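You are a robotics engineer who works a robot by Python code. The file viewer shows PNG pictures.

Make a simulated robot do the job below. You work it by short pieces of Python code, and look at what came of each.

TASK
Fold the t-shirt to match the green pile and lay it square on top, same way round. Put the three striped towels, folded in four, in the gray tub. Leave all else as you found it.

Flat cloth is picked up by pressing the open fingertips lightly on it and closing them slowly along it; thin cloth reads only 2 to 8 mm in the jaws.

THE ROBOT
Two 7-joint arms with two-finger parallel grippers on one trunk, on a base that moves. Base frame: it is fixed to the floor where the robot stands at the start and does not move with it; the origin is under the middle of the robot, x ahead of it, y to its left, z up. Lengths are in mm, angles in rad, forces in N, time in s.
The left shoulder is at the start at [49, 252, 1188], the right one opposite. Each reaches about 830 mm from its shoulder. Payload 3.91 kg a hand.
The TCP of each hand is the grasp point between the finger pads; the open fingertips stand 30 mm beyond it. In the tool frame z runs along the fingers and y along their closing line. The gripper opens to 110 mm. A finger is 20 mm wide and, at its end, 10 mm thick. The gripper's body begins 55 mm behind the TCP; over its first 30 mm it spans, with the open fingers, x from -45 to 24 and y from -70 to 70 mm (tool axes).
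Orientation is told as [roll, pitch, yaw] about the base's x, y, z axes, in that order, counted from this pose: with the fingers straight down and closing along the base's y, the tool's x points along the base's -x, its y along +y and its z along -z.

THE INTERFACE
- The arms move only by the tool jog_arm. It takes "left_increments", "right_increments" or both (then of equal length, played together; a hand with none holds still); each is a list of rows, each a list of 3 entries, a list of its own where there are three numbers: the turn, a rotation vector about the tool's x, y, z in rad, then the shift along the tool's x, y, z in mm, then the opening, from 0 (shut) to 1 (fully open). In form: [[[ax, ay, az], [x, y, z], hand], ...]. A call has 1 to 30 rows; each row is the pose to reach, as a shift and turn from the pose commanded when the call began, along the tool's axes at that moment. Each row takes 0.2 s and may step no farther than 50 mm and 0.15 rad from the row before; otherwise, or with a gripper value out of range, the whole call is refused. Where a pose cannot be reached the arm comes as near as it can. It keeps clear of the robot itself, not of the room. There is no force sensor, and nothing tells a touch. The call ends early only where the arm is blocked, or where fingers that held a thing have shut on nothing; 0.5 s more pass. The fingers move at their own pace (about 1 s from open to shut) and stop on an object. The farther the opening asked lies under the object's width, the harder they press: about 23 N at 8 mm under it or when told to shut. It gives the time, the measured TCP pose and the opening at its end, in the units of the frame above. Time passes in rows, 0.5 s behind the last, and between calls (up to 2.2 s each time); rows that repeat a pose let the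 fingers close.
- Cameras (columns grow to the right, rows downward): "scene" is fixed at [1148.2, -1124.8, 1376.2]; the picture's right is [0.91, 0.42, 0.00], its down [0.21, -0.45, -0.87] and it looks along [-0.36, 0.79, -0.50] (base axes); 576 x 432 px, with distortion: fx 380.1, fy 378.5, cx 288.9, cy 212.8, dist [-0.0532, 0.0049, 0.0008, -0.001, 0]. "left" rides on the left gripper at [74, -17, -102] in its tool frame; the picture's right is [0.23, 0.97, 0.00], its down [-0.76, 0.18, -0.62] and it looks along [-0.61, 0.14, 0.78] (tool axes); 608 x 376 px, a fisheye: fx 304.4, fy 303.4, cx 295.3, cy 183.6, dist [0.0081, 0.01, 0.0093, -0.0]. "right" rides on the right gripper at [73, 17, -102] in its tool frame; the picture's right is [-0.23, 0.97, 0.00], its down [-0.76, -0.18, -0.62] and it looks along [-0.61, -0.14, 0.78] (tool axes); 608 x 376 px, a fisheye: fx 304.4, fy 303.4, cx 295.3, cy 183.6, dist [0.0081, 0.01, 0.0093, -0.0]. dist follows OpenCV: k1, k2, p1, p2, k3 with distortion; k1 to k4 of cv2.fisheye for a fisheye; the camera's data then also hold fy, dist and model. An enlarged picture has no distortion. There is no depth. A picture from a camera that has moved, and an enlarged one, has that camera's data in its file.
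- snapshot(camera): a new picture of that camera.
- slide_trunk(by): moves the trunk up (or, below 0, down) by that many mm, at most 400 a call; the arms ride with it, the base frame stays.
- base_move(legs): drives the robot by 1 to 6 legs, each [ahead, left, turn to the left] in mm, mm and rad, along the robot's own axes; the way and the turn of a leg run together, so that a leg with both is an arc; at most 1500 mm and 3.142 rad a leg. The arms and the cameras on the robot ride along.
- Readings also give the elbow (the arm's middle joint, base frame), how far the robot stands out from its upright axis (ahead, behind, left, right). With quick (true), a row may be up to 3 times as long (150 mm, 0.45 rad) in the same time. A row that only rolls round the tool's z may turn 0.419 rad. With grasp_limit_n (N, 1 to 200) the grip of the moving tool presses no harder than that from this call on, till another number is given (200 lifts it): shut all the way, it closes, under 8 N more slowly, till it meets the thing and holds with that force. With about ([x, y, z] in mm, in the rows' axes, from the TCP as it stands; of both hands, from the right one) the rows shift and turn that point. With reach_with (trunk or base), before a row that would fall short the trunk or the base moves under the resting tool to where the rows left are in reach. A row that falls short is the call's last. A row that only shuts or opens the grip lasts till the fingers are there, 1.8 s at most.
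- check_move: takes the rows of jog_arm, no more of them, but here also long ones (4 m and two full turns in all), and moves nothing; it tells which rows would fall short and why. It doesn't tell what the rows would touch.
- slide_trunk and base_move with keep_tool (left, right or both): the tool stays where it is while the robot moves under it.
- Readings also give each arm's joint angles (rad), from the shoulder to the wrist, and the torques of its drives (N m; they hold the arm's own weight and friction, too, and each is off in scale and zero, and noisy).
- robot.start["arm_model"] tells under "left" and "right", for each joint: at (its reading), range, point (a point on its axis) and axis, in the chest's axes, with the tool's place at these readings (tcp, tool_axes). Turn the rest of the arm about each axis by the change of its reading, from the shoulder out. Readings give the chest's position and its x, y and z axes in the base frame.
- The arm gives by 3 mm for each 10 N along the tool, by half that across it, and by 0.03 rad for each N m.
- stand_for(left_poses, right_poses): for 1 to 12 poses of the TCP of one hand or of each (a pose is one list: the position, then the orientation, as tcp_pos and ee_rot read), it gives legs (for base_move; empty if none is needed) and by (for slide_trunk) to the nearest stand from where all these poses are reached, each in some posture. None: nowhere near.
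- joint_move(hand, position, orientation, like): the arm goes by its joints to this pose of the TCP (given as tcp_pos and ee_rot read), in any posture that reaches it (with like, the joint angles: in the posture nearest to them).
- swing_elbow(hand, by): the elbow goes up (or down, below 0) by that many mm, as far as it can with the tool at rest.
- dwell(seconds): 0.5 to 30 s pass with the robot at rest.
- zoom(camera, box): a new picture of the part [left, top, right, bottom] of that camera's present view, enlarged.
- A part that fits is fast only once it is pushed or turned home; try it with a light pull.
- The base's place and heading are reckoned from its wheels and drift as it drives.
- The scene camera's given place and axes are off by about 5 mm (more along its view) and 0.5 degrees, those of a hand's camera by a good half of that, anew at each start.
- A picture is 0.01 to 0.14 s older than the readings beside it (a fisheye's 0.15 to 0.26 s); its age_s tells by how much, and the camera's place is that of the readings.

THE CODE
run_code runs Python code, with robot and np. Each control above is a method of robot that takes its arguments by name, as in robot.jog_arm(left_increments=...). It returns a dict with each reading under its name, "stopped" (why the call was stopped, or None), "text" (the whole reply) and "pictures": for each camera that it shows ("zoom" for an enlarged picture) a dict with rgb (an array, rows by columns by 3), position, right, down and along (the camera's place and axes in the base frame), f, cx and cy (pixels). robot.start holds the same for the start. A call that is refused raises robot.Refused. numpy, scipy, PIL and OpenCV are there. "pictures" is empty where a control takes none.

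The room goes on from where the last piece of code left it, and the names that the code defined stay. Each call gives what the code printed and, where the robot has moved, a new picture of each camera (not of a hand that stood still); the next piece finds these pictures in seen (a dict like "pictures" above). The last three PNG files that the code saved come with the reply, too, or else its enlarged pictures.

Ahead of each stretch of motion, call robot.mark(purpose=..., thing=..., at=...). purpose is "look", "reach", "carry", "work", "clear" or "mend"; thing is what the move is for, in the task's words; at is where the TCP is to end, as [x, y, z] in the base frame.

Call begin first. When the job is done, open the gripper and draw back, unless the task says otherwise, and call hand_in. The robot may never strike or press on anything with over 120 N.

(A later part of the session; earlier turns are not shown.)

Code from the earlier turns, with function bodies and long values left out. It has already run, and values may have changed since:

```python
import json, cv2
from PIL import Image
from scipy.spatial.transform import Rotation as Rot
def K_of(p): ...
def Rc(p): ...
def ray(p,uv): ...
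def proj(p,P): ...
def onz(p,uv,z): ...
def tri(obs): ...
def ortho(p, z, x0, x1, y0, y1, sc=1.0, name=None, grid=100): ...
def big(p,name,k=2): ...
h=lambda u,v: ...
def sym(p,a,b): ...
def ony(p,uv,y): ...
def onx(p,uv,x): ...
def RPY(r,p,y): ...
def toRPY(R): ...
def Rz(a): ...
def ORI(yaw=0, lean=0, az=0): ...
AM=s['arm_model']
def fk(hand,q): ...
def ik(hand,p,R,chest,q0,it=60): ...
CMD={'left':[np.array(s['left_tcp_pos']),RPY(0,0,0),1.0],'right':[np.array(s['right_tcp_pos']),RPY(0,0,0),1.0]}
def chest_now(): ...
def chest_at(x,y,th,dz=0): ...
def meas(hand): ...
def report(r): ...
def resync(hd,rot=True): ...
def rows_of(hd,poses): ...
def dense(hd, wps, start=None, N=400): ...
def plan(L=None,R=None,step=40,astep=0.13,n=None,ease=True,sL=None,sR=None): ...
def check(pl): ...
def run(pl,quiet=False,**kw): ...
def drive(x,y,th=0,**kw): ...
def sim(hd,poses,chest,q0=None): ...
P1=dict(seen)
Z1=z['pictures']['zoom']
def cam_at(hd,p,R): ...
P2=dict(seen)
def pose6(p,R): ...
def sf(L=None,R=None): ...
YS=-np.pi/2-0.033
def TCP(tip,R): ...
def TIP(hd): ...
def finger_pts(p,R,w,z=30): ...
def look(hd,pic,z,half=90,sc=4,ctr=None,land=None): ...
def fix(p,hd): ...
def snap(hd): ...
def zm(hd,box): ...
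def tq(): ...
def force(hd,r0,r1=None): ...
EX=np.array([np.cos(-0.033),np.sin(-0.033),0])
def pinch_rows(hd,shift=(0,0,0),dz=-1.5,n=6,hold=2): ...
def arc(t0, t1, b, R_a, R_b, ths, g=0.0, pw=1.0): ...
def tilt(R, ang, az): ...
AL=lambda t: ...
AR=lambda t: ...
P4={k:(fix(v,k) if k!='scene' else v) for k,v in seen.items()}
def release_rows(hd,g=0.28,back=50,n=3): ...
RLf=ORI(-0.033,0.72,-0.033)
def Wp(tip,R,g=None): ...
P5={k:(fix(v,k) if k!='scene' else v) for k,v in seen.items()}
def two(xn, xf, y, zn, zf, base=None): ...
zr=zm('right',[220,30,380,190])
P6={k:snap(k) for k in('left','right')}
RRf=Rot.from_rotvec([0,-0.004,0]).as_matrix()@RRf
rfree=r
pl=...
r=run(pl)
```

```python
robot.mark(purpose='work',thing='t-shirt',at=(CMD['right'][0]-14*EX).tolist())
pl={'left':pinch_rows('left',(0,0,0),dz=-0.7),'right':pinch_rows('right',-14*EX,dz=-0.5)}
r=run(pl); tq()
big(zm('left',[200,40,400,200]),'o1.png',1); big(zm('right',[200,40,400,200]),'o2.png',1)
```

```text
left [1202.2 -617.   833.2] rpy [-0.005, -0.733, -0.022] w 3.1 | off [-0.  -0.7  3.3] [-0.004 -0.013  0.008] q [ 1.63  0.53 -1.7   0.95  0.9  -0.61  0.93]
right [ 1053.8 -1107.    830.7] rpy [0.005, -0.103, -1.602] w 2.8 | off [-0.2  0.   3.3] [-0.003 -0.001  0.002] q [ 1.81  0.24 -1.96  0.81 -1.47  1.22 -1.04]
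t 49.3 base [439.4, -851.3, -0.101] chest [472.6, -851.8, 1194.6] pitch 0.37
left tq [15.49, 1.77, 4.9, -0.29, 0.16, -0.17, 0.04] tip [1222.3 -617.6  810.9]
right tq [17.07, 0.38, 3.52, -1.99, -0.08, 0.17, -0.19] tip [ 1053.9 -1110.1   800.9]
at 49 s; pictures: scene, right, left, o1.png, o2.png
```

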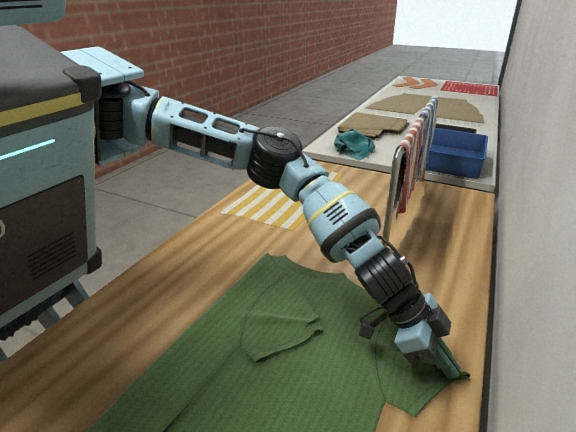

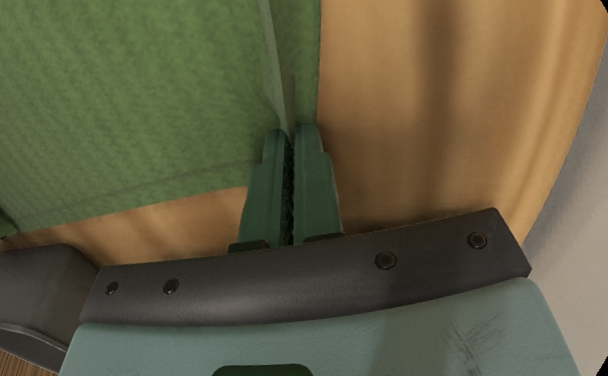

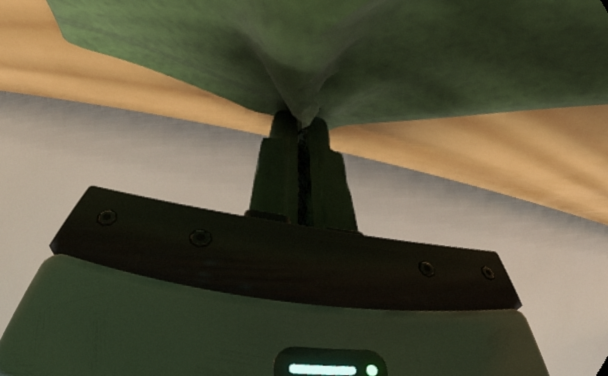

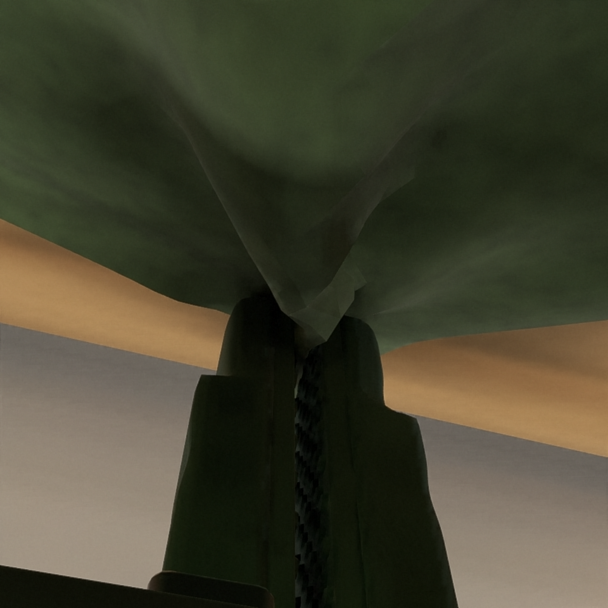

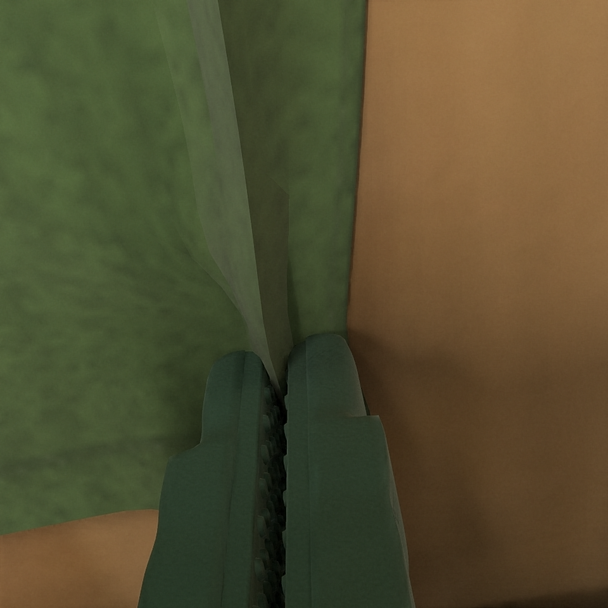

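```python
def hand_pts(hd,w=0):
    g=lambda xs,ys,zs:np.array(np.meshgrid(xs,ys,zs)).reshape(3,-1).T
    body=g([-45,-10,24],[-70,-35,0,35,70],[-85,-70,-55])
    a=np.linspace(0,2*np.pi,12,endpoint=False)
    cyl=np.vstack([np.c_[r*np.cos(a),r*np.sin(a),np.full(12,z)] for r,z in((45,-100),(45,-130),(50,-160),(55,-190))])
    cam=np.array([74,-17 if hd=='left' else 17,-102])+g([-18,18],[-18,18],[-20,8])
    return np.vstack([body,cyl,cam])
def boxdist(P,lo,hi):
    d=np.maximum(np.maximum(np.array(lo)-P,P-np.array(hi)),0); return np.linalg.norm(d,axis=1)
TUB=([555,-1520,700],[845,-1134,897])
def clear(hd,poses,boxes=(TUB,)):
    o=[];zmin=1e9
    for p,R,*_ in poses:
        P=p+hand_pts(hd)@R.T; zmin=min(zmin,P[:,2].min()); o.append([boxdist(P,*b).min() for b in boxes])
    return np.min(o,axis=0).round(0),round(zmin)
tL0=np.array([1222,-617.5,811.]); tR0=np.array([1054,-1110,801.])
tL1=np.array([882,-590,830.]); tR1=np.array([910,-1098,820.])
RL0=CMD['left'][1]; RR0=CMD['right'][1]
RL1=ORI(-0.08,0.95,-0.08); RR1=tilt(ORI(YS-0.04,0.27,YS),0.85,-0.08)
ths=np.array([0.08,0.22,0.42,0.64,0.86,1.08,1.30,1.52,1.74,1.96,2.18,2.4,2.62,2.82,3.0,np.pi])
AL=lambda t:arc(tL0,tL1,150,RL0,RL1,t); AR=lambda t:arc(tR0,tR1,58,RR0,RR1,t)
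pl={'left':AL(ths),'right':AR(ths)}
c=check(pl)
for hd in pl: print(hd,sim(hd,pl[hd],chest_now()),clear(hd,pl[hd]))
print([int(np.linalg.norm(a[0]+30*a[1][:,2]-b[0]-30*b[1][:,2])) for a,b in zip(pl['left'],pl['right'])])
```

```text
every row is in reach
left (np.float64(0.3), np.float64(0.02), array([ 1.36264355,  1.24425603, -1.92552585,  2.37118297, -0.31543303,
       -1.17937845,  1.83032322])) (array([478.]), 827)
right (np.float64(0.9), np.float64(0.07), array([ 1.89602418,  0.46991087, -2.33368897,  2.07950054, -2.79249411,
        1.52031353,  0.58072375])) (array([17.]), 816)
[520, 520, 520, 519, 519, 518, 516, 515, 514, 513, 512, 511, 510, 509, 509, 508]
at 49 s; pictures: scene
```

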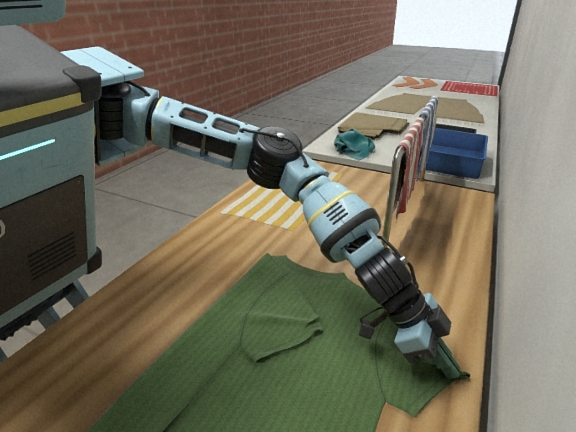

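```python
robot.mark(purpose='work',thing='t-shirt',at=pl['left'][-1][0].tolist())
r=run(pl); tq()
ortho(snap('scene'),808,600,1300,-1150,-350,1.4,'o1.png',grid=50)
ortho(snap('right'),806,660,1100,-1200,-900,2.5,'o2.png',grid=50)
```

```text
left [ 857.5 -590.4  845. ] rpy [-0.002, -0.953, -0.073] w 3.1 | off [-0.2 -2.4 -2.5] [-0.001 -0.003  0.005] q [ 1.36  1.23 -1.93  2.37 -0.32 -1.2   1.84]
right [  888.6 -1089.    839.9] rpy [0.879, -0.185, -1.852] w 2.8 | off [-0.1 -0.7  1.1] [-0.004  0.002 -0.   ] q [ 1.9   0.48 -2.33  2.09 -2.79  1.53  0.57]
t 52.9 base [439.4, -851.3, -0.101] chest [474.3, -851.7, 1194.3] pitch 0.372
left tq [7.7, 6.01, 5.34, 3.93, -0.58, -0.16, -0.01] tip [ 881.9 -592.2  827.6]
right tq [13.93, -0.11, 5.3, 0.91, -0.6, 0.58, -0.06] tip [  909.8 -1098.8   821.1]
at 53 s; pictures: scene, right, left, o1.png, o2.png
```

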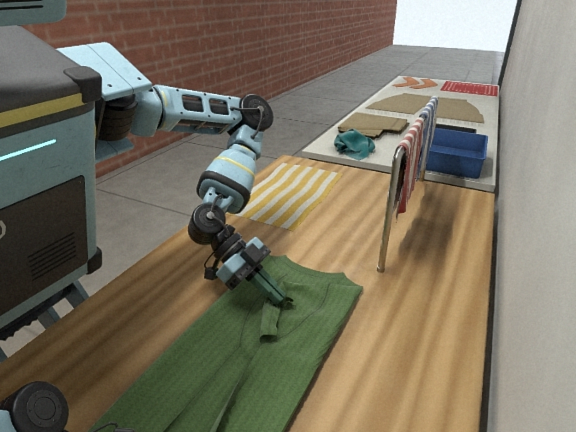

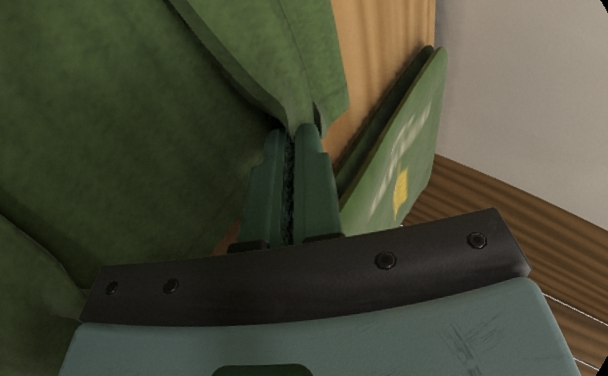

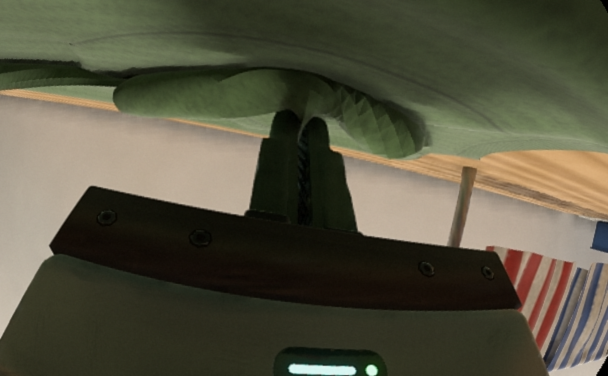

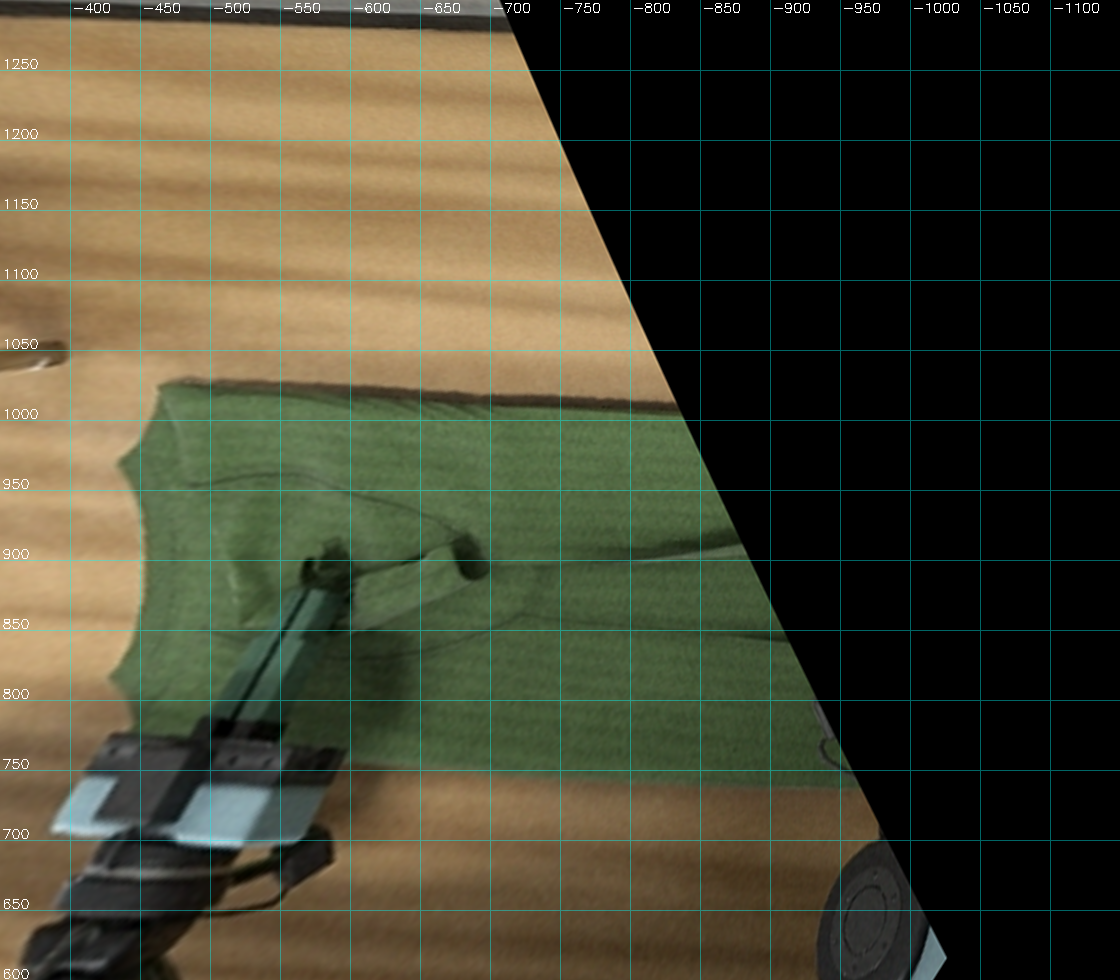

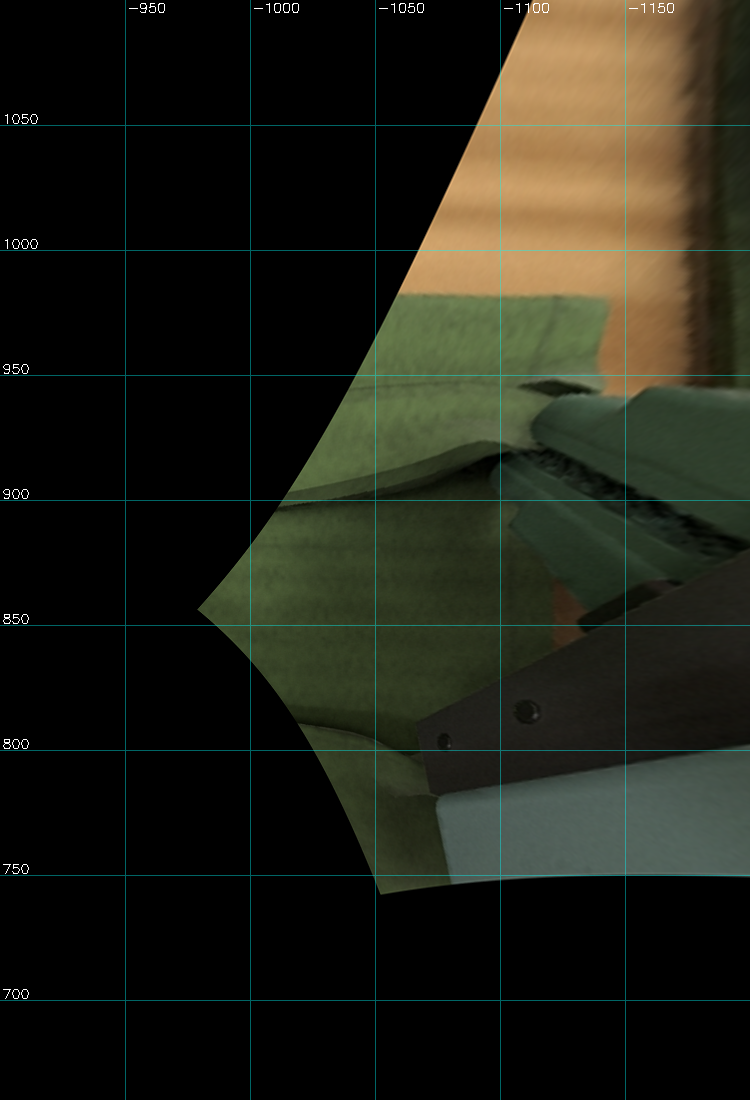

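```python
def draw(p,polys,col=(255,0,0),k=2):
    im=cv2.resize(p['rgb'],None,fx=k,fy=k,interpolation=cv2.INTER_CUBIC)
    for P in polys:
        P=np.array(P,float); Q=np.vstack([np.linspace(P[i],P[(i+1)%len(P)],15) for i in range(len(P))])
        uv=proj(p,Q); uv=uv[np.isfinite(uv).all(1)]
        cv2.polylines(im,[np.int32((uv+.5)*k*8-4)],False,col,1,cv2.LINE_AA,3)
    return im
A=fix(P1['right'],'right');B=fix(P2['right'],'right');Z1f=fix(Z1,'right')
rows=[]
for zz in(880,890,900):
    rows.append(np.hstack([ortho(p,zz,520,900,-1560,-1090,1.0,grid=50) for p in(A,B,P5['right'])]))
Image.fromarray(np.vstack(rows)).save('o1.png')
print(tri([(A,(57,140)),(B,(261,197))]),tri([(A,(207,93)),(B,(194,38))]),tri([(A,(249,221)),(B,(411,9))]))
print(tri([(P5['right'],(58,223)),(P4['right'],(139,199)),(B,(194,38))]))
```

```text
(array([  555.3, -1511.6,   873.2]), [array([-1.2,  1.2]), array([-0.5, -1.7])]) (array([  562.8, -1139.3,   877.1]), [array([-2.1,  0.8]), array([-0.7, -2.7])]) (array([  840.9, -1150.2,   889.2]), [array([ 0.1, -0. ]), array([0. , 0.2])])
(array([  565.5, -1137.9,   888.3]), [array([-1.1, -0.4]), array([2.7, 1.8]), array([-1. , -0.5])])
at 53 s; pictures: o1.png
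```

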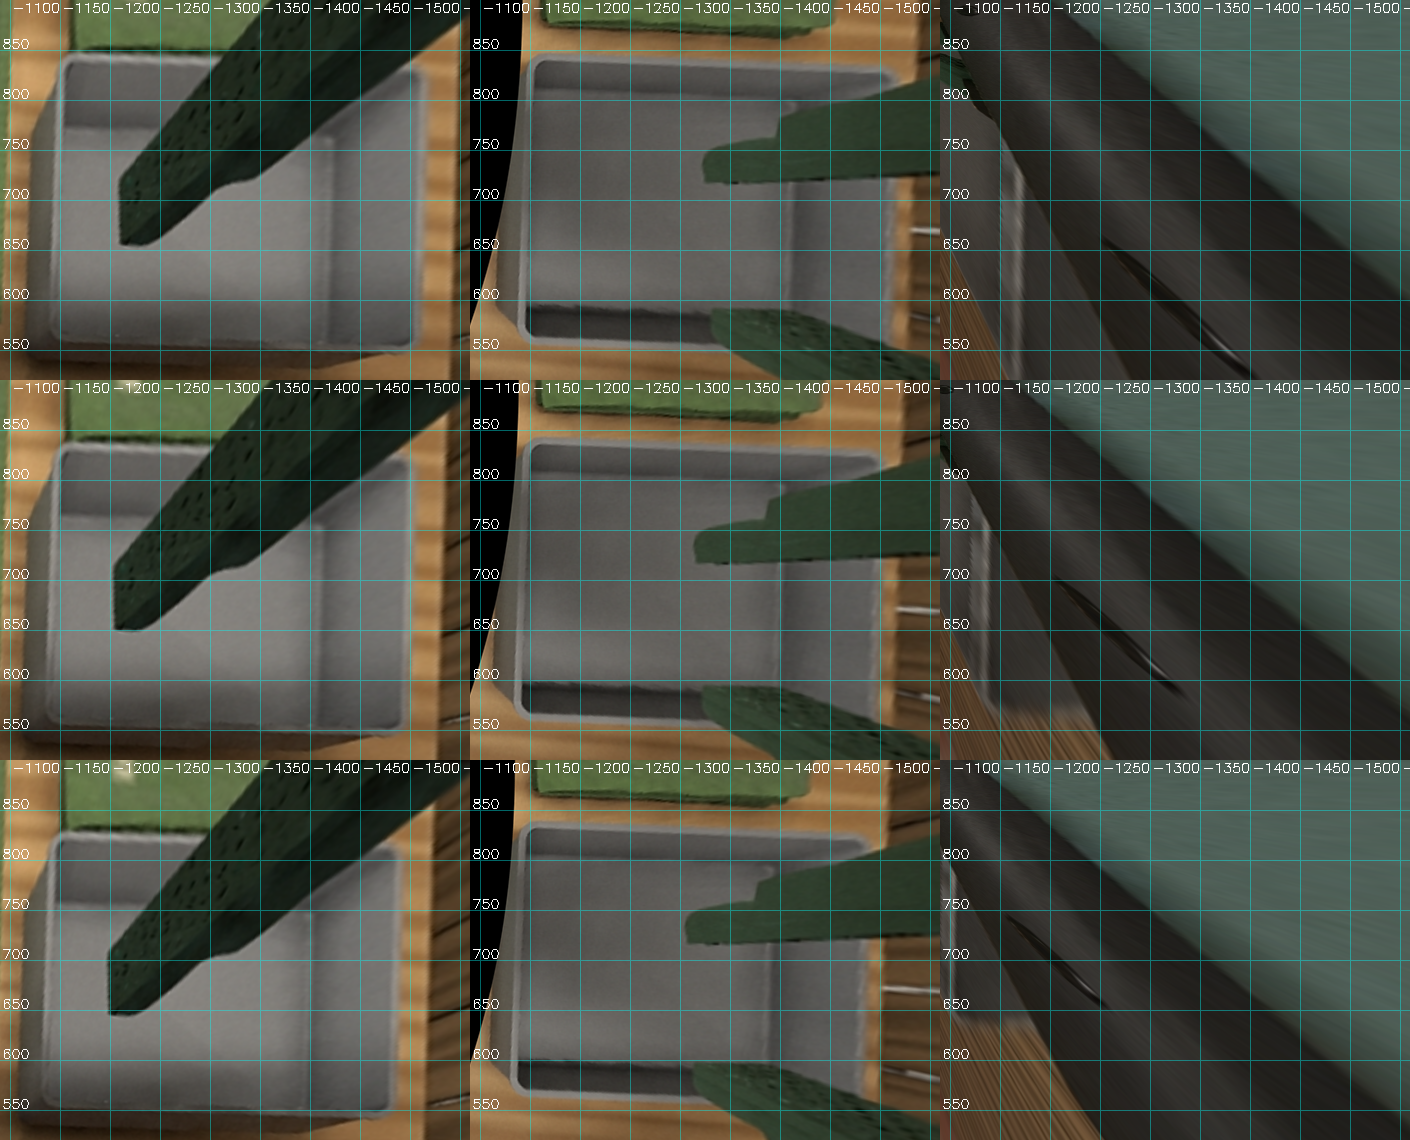

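```python
for hd in CMD: resync(hd,rot=False)
Ra=ORI(-0.05,0.85,-0.05); Rb=ORI(0.1,0.55,0.0)
oL=[Wp([882,-592,828],CMD['left'][1],0.2),Wp([882,-593,827],CMD['left'][1],0.42)]
oL+=plan(L=[Wp([866,-600,825],Ra,0.52),Wp([835,-612,823],ORI(0.05,0.7,0),0.62),Wp([800,-622,823],Rb,0.62),Wp([783,-626,850],Rb,0.62)],sL=oL[-1],step=17,ease=False)['left']
oR=release_rows('right',g=0.25,back=45); oR+=[oR[-1]]*(len(oL)-len(oR))
pl={'left':oL,'right':oR}; c=check(pl); print(len(oL),clear('right',oR),clear('left',oL))
robot.mark(purpose='clear',thing='t-shirt',at=oL[-1][0].tolist())
r=run(pl); tq()
ortho(snap('scene'),808,600,1300,-1150,-350,1.4,'o1.png',grid=50)
big(zm('right',[200,0,400,170]),'o2.png',1)
big(zm('scene',[190,240,380,400]),'o3.png',2)
```

```text
left hand would fall short: row 6, 7, 8, 9 (row 6: joint 4 at its end (1 is at the shoulder); short by 7.0 mm and 0.035 rad; the last pose is in reach with the trunk moved by 50.0 mm; with reach_with the robot looks for a place from which the rows are in reach)
9 (array([20.]), 822) (array([436.]), 824)
left [ 805.7 -616.3  846.4] rpy [-0.052, -0.651, 0.093] w 68.5 | off [ 38.4   9.7 -29.2] [ 0.018 -0.103 -0.019] q [ 1.41  1.16 -1.9   2.51  0.1  -1.39  1.83]
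right [  865.7 -1074.5   878.6] rpy [0.878, -0.187, -1.852] w 27.6 | off [0.  0.5 0.1] [-0.005  0.004 -0.   ] q [ 1.96  0.47 -2.3   2.22 -2.72  1.64  0.59]
t 54.6 base [439.4, -851.3, -0.101] chest [474.4, -851.7, 1194.0] pitch 0.373
left tq [8.21, 5.02, 5.31, 3.76, -0.43, -0.01, 0.02] tip [ 823.9 -616.2  822.6]
right tq [13.33, -0.32, 5.14, 0.74, -0.56, 0.46, -0.1] tip [  886.9 -1084.3   859.8]
at 55 s; pictures: scene, right, left, o1.png, o2.png, o3.png
```

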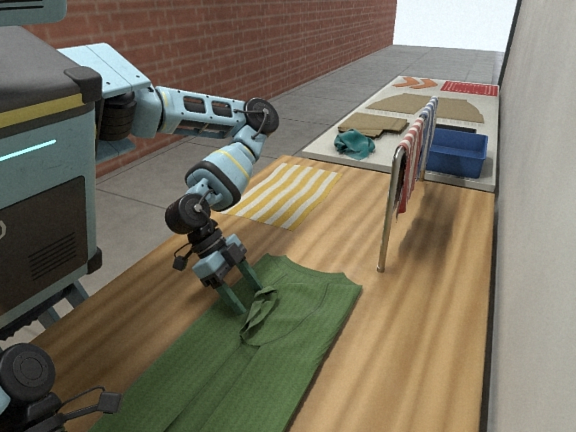

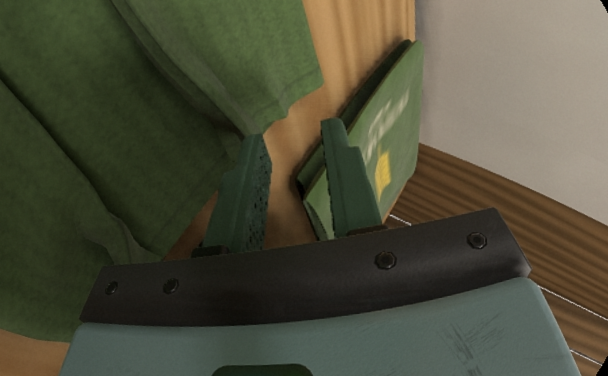

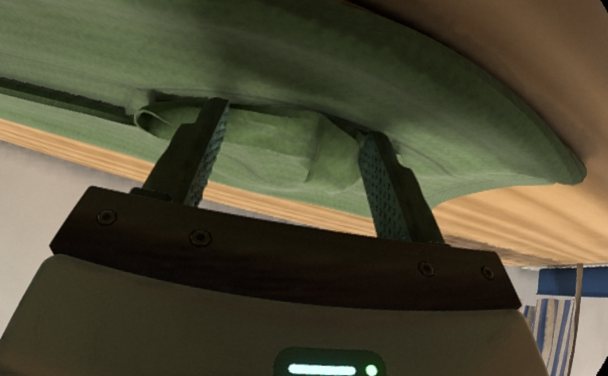

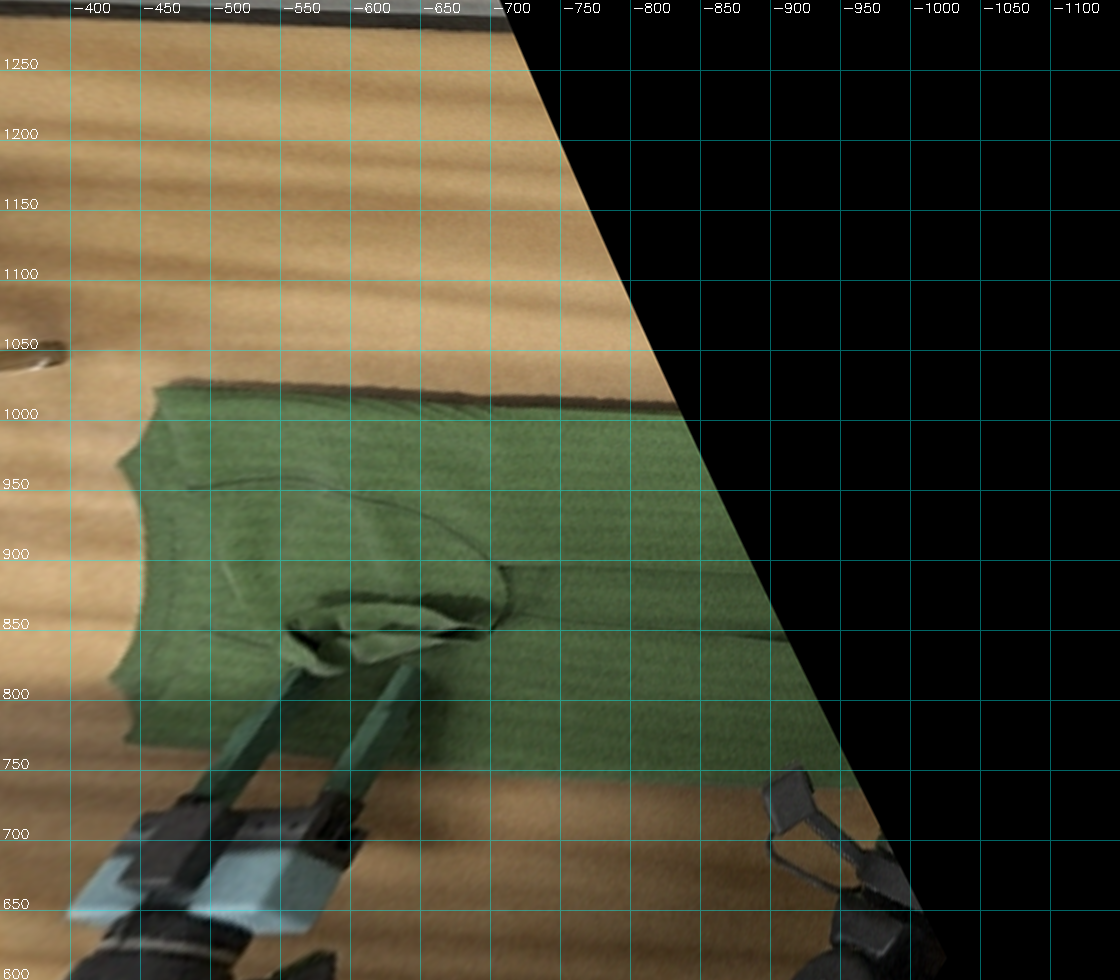

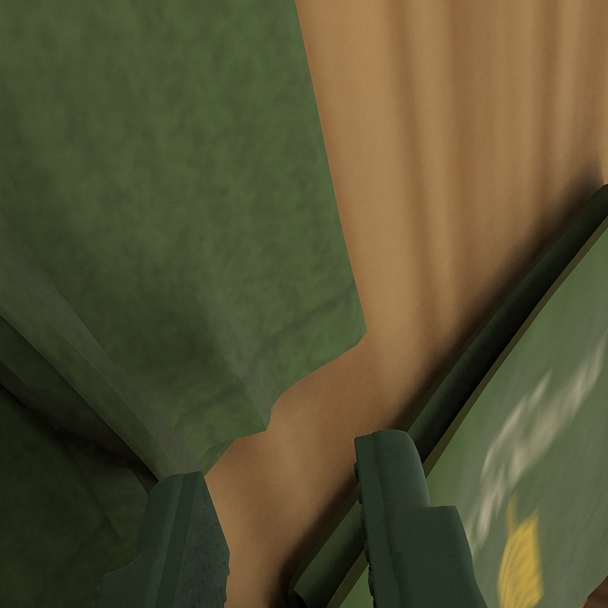

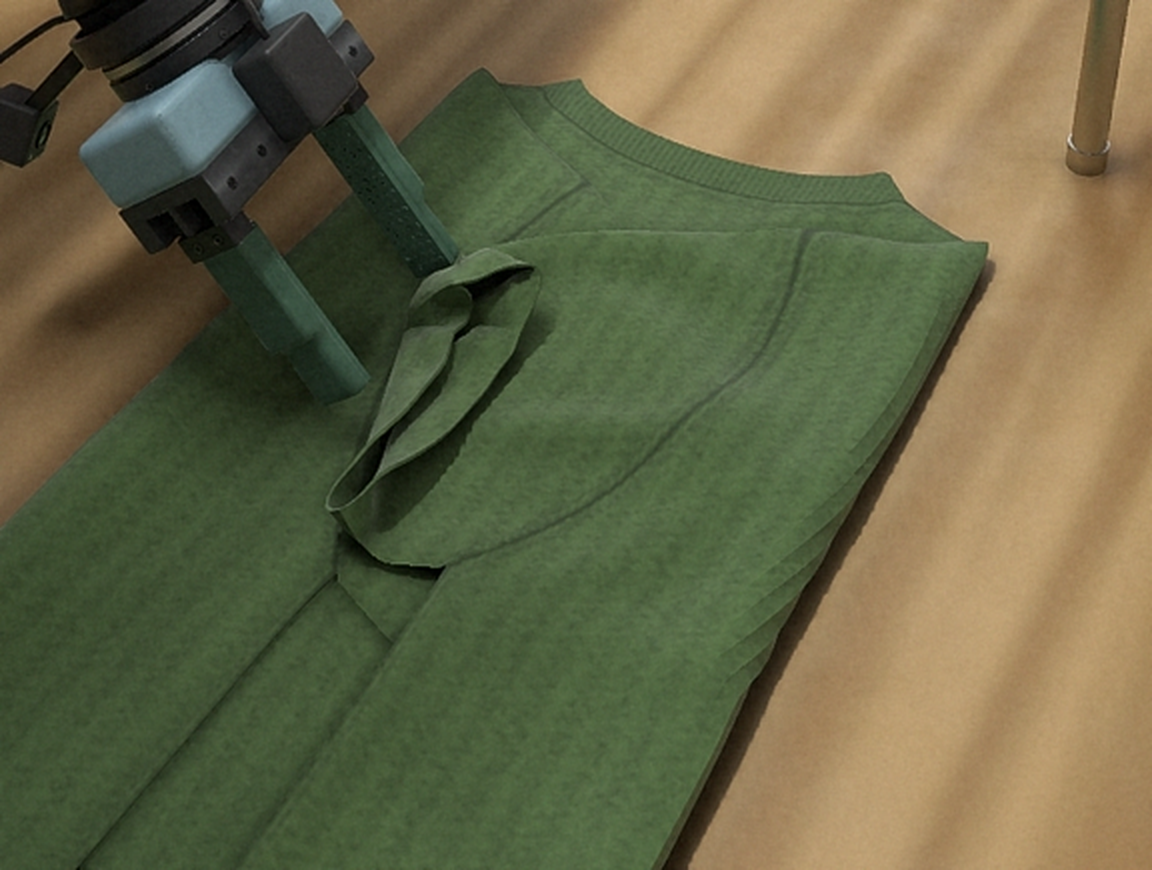

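```python
def ok(pl):
    t=check(pl)['text']
    if 'every row is in reach' not in t: raise RuntimeError('not in reach')
resync('left'); CMD['left'][2]=0.62
Rv=ORI(0.05,0.1,0)
p1=plan(L=[Wp([835,-616,858],ORI(0.08,0.45,0)),Wp([880,-616,860],ORI(0.05,0.2,0)),Wp([892,-616,826],Rv)],step=30)
p2=plan(L=[Wp([870,-617,820],Rv),Wp([800,-619,819],Rv),Wp([792,-610,845],Rv)],sL=p1['left'][-1],step=22,ease=False)
pl={'left':p1['left']+p2['left']}; print(len(pl['left'])); ok(pl)
robot.mark(purpose='mend',thing='t-shirt',at=pl['left'][-1][0].tolist())
r=run(pl); tq()
big(zm('scene',[190,240,380,400]),'o3.png',2)
```

```text
12
left hand would fall short: row 1, 2 (row 1: joint 4 at its end (1 is at the shoulder); short by 14.0 mm and 0.052 rad; another posture of the arm reaches the last pose; with reach_with the robot looks for a place from which the rows are in reach)
Traceback (most recent call last):
  File "code42", line 8, in <module>
    pl={'left':p1['left']+p2['left']}; print(len(pl['left'])); ok(pl)
                                                               ~~^^^^
  File "code42", line 3, in ok
    if 'every row is in reach' not in t: raise RuntimeError('not in reach')
                                         ^^^^^^^^^^^^^^^^^^^^^^^^^^^^^^^^^^
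RuntimeError: not in reach
at 55 s; pictures: scene
```

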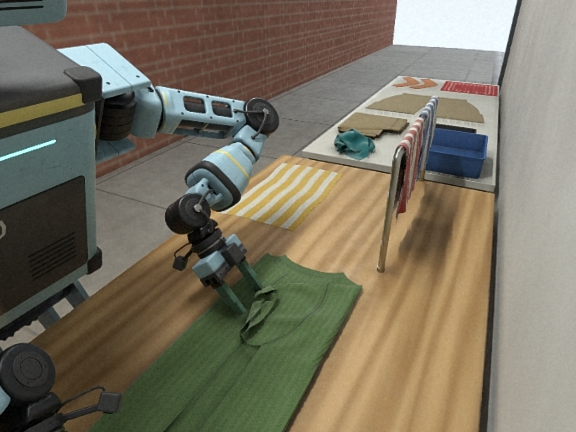

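```python
print(robot.check_move(left_increments=[[[0,0,0],[0,0,0],0.62]])['text'])
print(oL[5][0],toRPY(oL[5][1]),meas('left')[0],toRPY(meas('left')[1]))
p1=plan(L=[Wp([828,-616,832],ORI(0.08,0.5,0)),Wp([838,-616,858],ORI(0.07,0.3,0)),Wp([880,-616,860],ORI(0.05,0.15,0)),Wp([892,-616,826],Rv)],step=30)
Rv2=ORI(0.05,0,0)
p2=plan(L=[Wp([870,-617,820],Rv),Wp([800,-619,819],Rv2),Wp([792,-610,845],Rv2)],sL=p1['left'][-1],step=22,ease=False)
pl={'left':p1['left']+p2['left']}; check(pl); print(sim('left',pl['left'],chest_now()))
```

```text
every row is in reach
[ 798.9621242  -617.7450115   846.86550398] [-0.05344531 -0.62004389  0.09341337] [ 805.7 -616.3  846.4] [-0.052 -0.651  0.093]
every row is in reach
(np.float64(4.5), np.float64(0.01), array([ 1.69457011,  1.16656596, -1.76227443,  2.36372546,  1.19544371,
       -1.3526681 ,  1.40145871]))
at 55 s; pictures: scene
```

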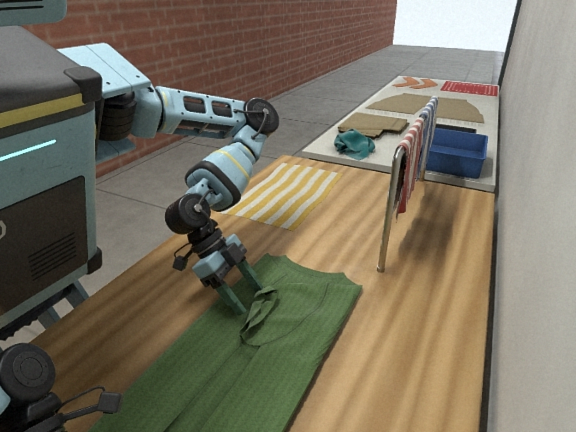

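```python
robot.mark(purpose='mend',thing='t-shirt',at=pl['left'][-1][0].tolist())
r=run(p1); tq()
off=meas('left')[0]-CMD['left'][0]
if np.abs(off).max()>2.5: resync('left')
r=run(p2); tq()
big(zm('scene',[190,240,380,400]),'o3.png',2)
```

```text
left [ 888.7 -615.6  855.4] rpy [-0.005, -0.098, 0.045] w 68.5 | off [-0.3  0.4 -0.5] [-0.     0.002 -0.005] q [ 1.69  1.03 -1.74  2.06  1.18 -1.27  1.26]
right [  865.6 -1074.3   878.5] rpy [0.878, -0.187, -1.852] w 27.6 | off [-0.1  0.7 -0. ] [-0.005  0.004 -0.   ] q [ 1.96  0.47 -2.3   2.22 -2.72  1.63  0.59]
t 56.5 base [439.4, -851.3, -0.101] chest [473.8, -851.6, 1195.0] pitch 0.37
left tq [12.06, 3.04, 7.93, 1.31, -0.08, 0.1, 0.05] tip [ 891.6 -615.6  825.5]
right tq [13.8, 0.34, 5.36, 1.01, -0.57, 0.46, -0.14] tip [  886.8 -1084.1   859.7]
left [ 791.2 -608.5  874.7] rpy [-0.005, -0.002, 0.047] w 68.5 | off [-0.8  1.5 -0.3] [-0.005 -0.002 -0.003] q [ 1.7   1.18 -1.77  2.37  1.19 -1.34  1.39]
right [  865.4 -1074.4   878.6] rpy [0.878, -0.185, -1.852] w 27.6 | off [-0.3  0.6  0.1] [-0.003  0.003 -0.   ] q [ 1.96  0.47 -2.3   2.22 -2.72  1.64  0.59]
t 58.0 base [439.4, -851.3, -0.101] chest [473.6, -851.6, 1194.3] pitch 0.372
left tq [9.46, 2.1, 7.0, 1.45, 0.18, -0.05, -0.04] tip [ 791.3 -608.6  844.7]
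right tq [13.31, 0.14, 5.46, 0.92, -0.55, 0.49, -0.14] tip [  886.6 -1084.2   859.8]
at 58 s; pictures: scene, left, o3.png
```

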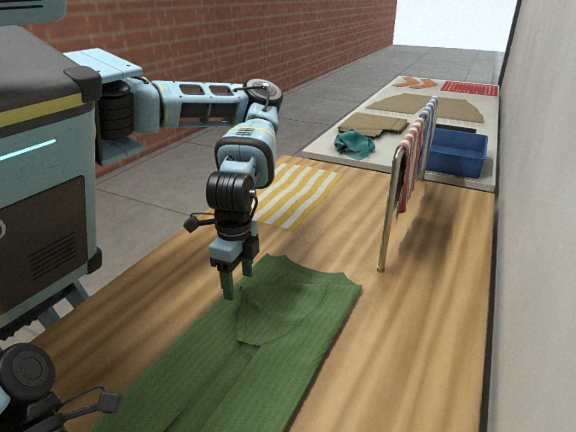

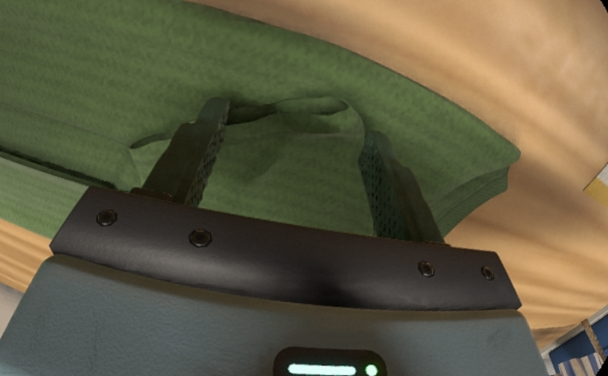

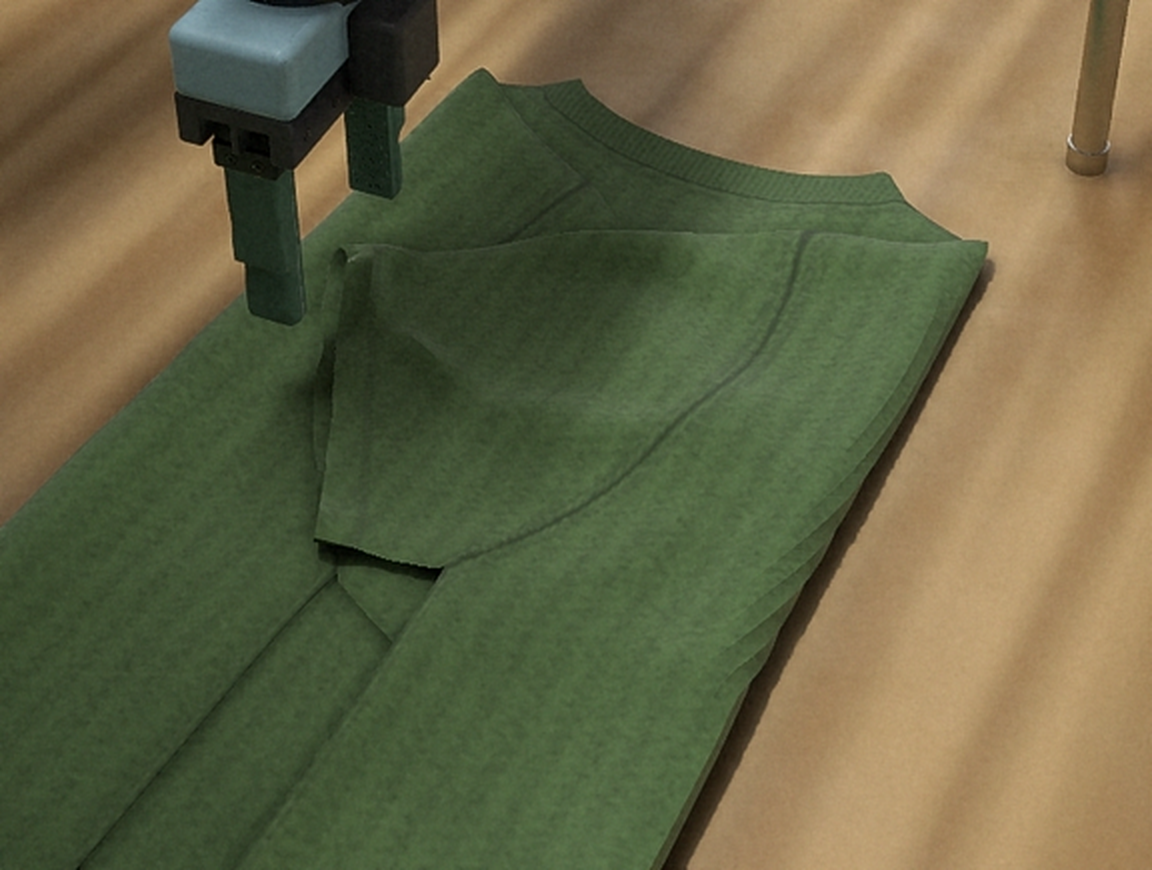

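```python
QL=np.array([1.8,0.6,-1.8,1.4,1.3,-1.3,0.8]); QR=np.array([1.9,0.5,-2.0,1.4,-1.4,1.3,0.4])
def reach(hd,tip,R,ch):
    q,ep,er,el=ik(hd,TCP(tip,R),R,ch,QL if hd=='left' else QR,it=120); rg=np.array(AM[hd]['range'])
    return (round(ep+er*200),round(float(q[3]),2),round(float(np.minimum(q-rg[:,0],rg[:,1]-q).min()),2))
for name,fh,nh in(('right far','right','left'),('left far','left','right')):
  print(name)
  for bx,by,th in((440,-1300,0),(465,-1260,0),(465,-1300,-0.1),(465,-1300,-0.2),(440,-1350,-0.15),(440,-1300,-0.45),(440,-1350,-0.45),(460,-1300,-0.35)):
    ch=chest_at(bx,by,th); o=[]
    for hd,tip in((fh,[1140,-1482,852]),(nh,[938,-1482,852])):
        o.append([reach(hd,tip,tilt(ORI(0,ln,0),tl,-np.pi/2),ch) for ln,tl in(((0.3,0),(0.6,0),(0.6,0.3)) if hd==fh else((0,0),(0.3,0),(0.3,0.3)))])
    print(bx,by,th,o)
for y in(-1450,-1482,-1520):
  for ln in(0.3,0.6):
    print(y,ln,sf([Wp([938,y,852],tilt(ORI(0,0.3,0),0.3,-1.57))[:2]],[Wp([1140,y,852],ORI(0,ln,0))[:2]]), sf([Wp([1140,y,852],tilt(ORI(0,ln,0),0.3,-1.57))[:2]],[Wp([938,y,852],ORI(0,0.2,0))[:2]]))
for y in(-1550,-1600,-1700,-1800): print(y,sf(None,[Wp([1050,y,900],ORI(0,0,0))[:2]]),sf([Wp([800,y,950],ORI(0,0,0))[:2]]))
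```

```text
right far
440 -1300 0 [[(1, 0.93, 0.55), (0, 1.28, 0.3), (0, 1.21, 0.27)], [(63, 0.61, 0.01), (0, 0.99, 0.04), (0, 1.28, 0.26)]]
465 -1260 0 [[(0, 1.14, 0.58), (0, 1.43, 0.24), (0, 1.39, 0.23)], [(133, 0.59, 0.01), (70, 0.9, 0.01), (0, 1.2, 0.14)]]
465 -1300 -0.1 [[(1, 0.92, 0.55), (0, 1.28, 0.31), (0, 1.2, 0.28)], [(0, 0.96, 0.15), (0, 1.24, 0.19), (0, 1.49, 0.4)]]
465 -1300 -0.2 [[(0, 0.66, 0.39), (0, 1.12, 0.36), (0, 1.04, 0.31)], [(0, 1.13, 0.31), (0, 1.36, 0.33), (0, 1.6, 0.52)]]
440 -1350 -0.15 [[(2, 0.19, 0.15), (0, 0.97, 0.41), (0, 0.83, 0.27)], [(0, 1.18, 0.38), (0, 1.43, 0.41), (0, 1.63, 0.61)]]
440 -1300 -0.45 [[(145, 0.15, 0.01), (130, 0.04, 0.01), (188, 0.13, 0.01)], [(0, 1.4, 0.6), (1, 1.59, 0.56), (0, 1.79, 0.72)]]
440 -1350 -0.45 [[(200, 0.12, 0.01), (195, 0.04, 0.01), (242, 0.16, 0.01)], [(1, 1.58, 0.61), (1, 1.77, 0.55), (0, 1.94, 0.57)]]
460 -1300 -0.35 [[(28, 0.22, 0.05), (0, 0.77, 0.27), (0, 0.65, 0.11)], [(0, 1.33, 0.53), (0, 1.53, 0.52), (0, 1.74, 0.71)]]
left far
440 -1300 0 [[(140, 0.05, 0.01), (98, 0.16, 0.01), (42, 0.14, 0.01)], [(0, 1.71, 0.59), (0, 1.96, 0.34), (0, 1.89, 0.35)]]
465 -1260 0 [[(179, 0.1, 0.01), (147, 0.19, 0.01), (104, 0.15, 0.01)], [(0, 1.84, 0.54), (0, 2.07, 0.28), (0, 2.03, 0.29)]]
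465 -1300 -0.1 [[(60, 0.14, 0.01), (51, 0.25, 0.01), (0, 0.65, 0.16)], [(0, 1.71, 0.61), (0, 1.96, 0.36), (0, 1.89, 0.37)]]
465 -1300 -0.2 [[(31, 0.04, 0.01), (0, 0.53, 0.11), (0, 0.91, 0.37)], [(0, 1.59, 0.64), (0, 1.86, 0.41), (1, 1.79, 0.4)]]
440 -1350 -0.15 [[(33, 0.04, 0.01), (0, 0.54, 0.17), (1, 0.89, 0.41)], [(0, 1.49, 0.67), (1, 1.77, 0.45), (0, 1.66, 0.43)]]
440 -1300 -0.45 [[(0, 0.64, 0.48), (0, 1.01, 0.59), (0, 1.22, 0.77)], [(0, 1.12, 0.36), (208, 1.56, 0.01), (180, 1.5, 0.01)]]
440 -1350 -0.45 [[(0, 0.95, 0.69), (0, 1.23, 0.75), (0, 1.39, 0.87)], [(0, 1.06, 0.25), (192, 1.52, 0.01), (202, 1.45, 0.01)]]
460 -1300 -0.35 [[(1, 0.46, 0.28), (0, 0.91, 0.43), (0, 1.16, 0.62)], [(1, 1.39, 0.56), (0, 1.68, 0.47), (0, 1.61, 0.43)]]
-1450 0.3 None ([401.59, -1224.39, -0.62], 0.0)
-1450 0.6 ([401.59, -1224.39, -0.1], -100.0) ([401.59, -1224.39, -0.62], 0.0)
-1482 0.3 None None
-1482 0.6 ([401.59, -1224.39, -0.1], -100.0) ([401.59, -1224.39, -0.62], 0.0)
-1520 0.3 None None
-1520 0.6 None None
-1550 ([401.59, -1224.39, 0.42], 0.0) ([319.41, -1291.44, -0.62], -100.0)
-1600 ([401.59, -1224.39, 0.42], 0.0) ([326.97, -1216.83, -1.15], 0.0)
-1700 ([401.59, -1224.39, 0.42], 0.0) ([319.41, -1291.44, -1.15], 0.0)
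-1800 None ([237.23, -1358.5, -1.67], 0.0)
at 58 s; pictures: scene
```

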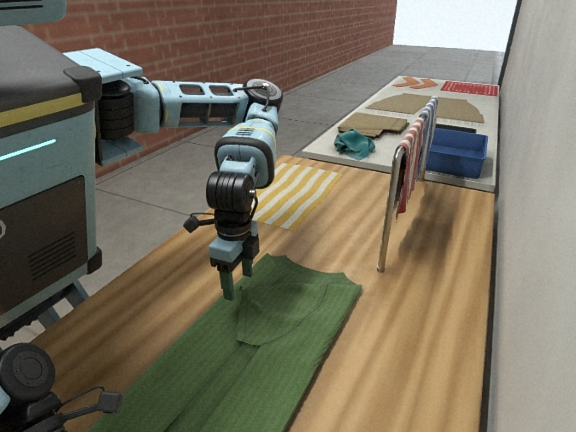

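```python
RD=ORI(-np.pi/2-0.04); RD2=ORI(-np.pi/2+0.02)
RH=ORI(0,0.05,0)
p1=plan(L=[Wp([865,-520,850],ORI(-1.25),0.95),Wp([885,-496,815],RD,1.0)],R=[Wp([905,-1070,890],tilt(ORI(-0.9),0.35,0),0.3),Wp([935,-1062,880],RH,0.33)],step=40,astep=0.145)
oL=[Wp([885,-496,803],RD,1.0)]*2+plan(L=[Wp([840,-454,803],RD2,1.0)],sL=Wp([885,-496,803],RD,1.0),n=5)['left']
oL+=[Wp([840,-454,803],RD2,1.0),Wp([840,-454,818],RD2,1.0),Wp([836,-460,852],RD2,1.0)]
pl={'left':p1['left']+oL,'right':p1['right']+[p1['right'][-1]]*len(oL)}; print(len(pl['left']),clear('right',pl['right'])); ok(pl)
robot.mark(purpose='work',thing='t-shirt',at=oL[-1][0].tolist())
r=run(pl); tq()
ortho(snap('scene'),808,600,1200,-1050,-300,1.4,'o1.png',grid=50)
ortho(snap('right'),804,760,1060,-1200,-900,3,'o2.png',grid=50)
```

```text
25 (array([18.]), 863)
every row is in reach
left [ 836.3 -459.3  881.4] rpy [0.004, -0.002, -1.552] w 110.0 | off [ 0.3  0.7 -0.6] [-0.002 -0.004 -0.001] q [ 1.76  1.5  -1.77  2.12  1.36 -1.25 -0.79]
right [  933.5 -1061.2   909.3] rpy [-0.006, -0.04, -0.004] w 36.6 | off [-0.   0.8 -0.7] [-0.006  0.01  -0.004] q [ 2.16  0.5  -2.15  1.69 -1.46  1.07 -2.13]
t 63.5 base [439.4, -851.3, -0.101] chest [473.7, -851.7, 1194.4] pitch 0.371
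left tq [8.07, 2.47, 7.99, 0.33, 0.11, -0.11, 0.03] tip [ 836.4 -459.4  851.4]
right tq [17.24, -0.17, 6.82, -1.99, -0.09, -0.06, -0.08] tip [  934.7 -1061.4   879.3]
at 63 s; pictures: scene, right, left, o1.png, o2.png
```

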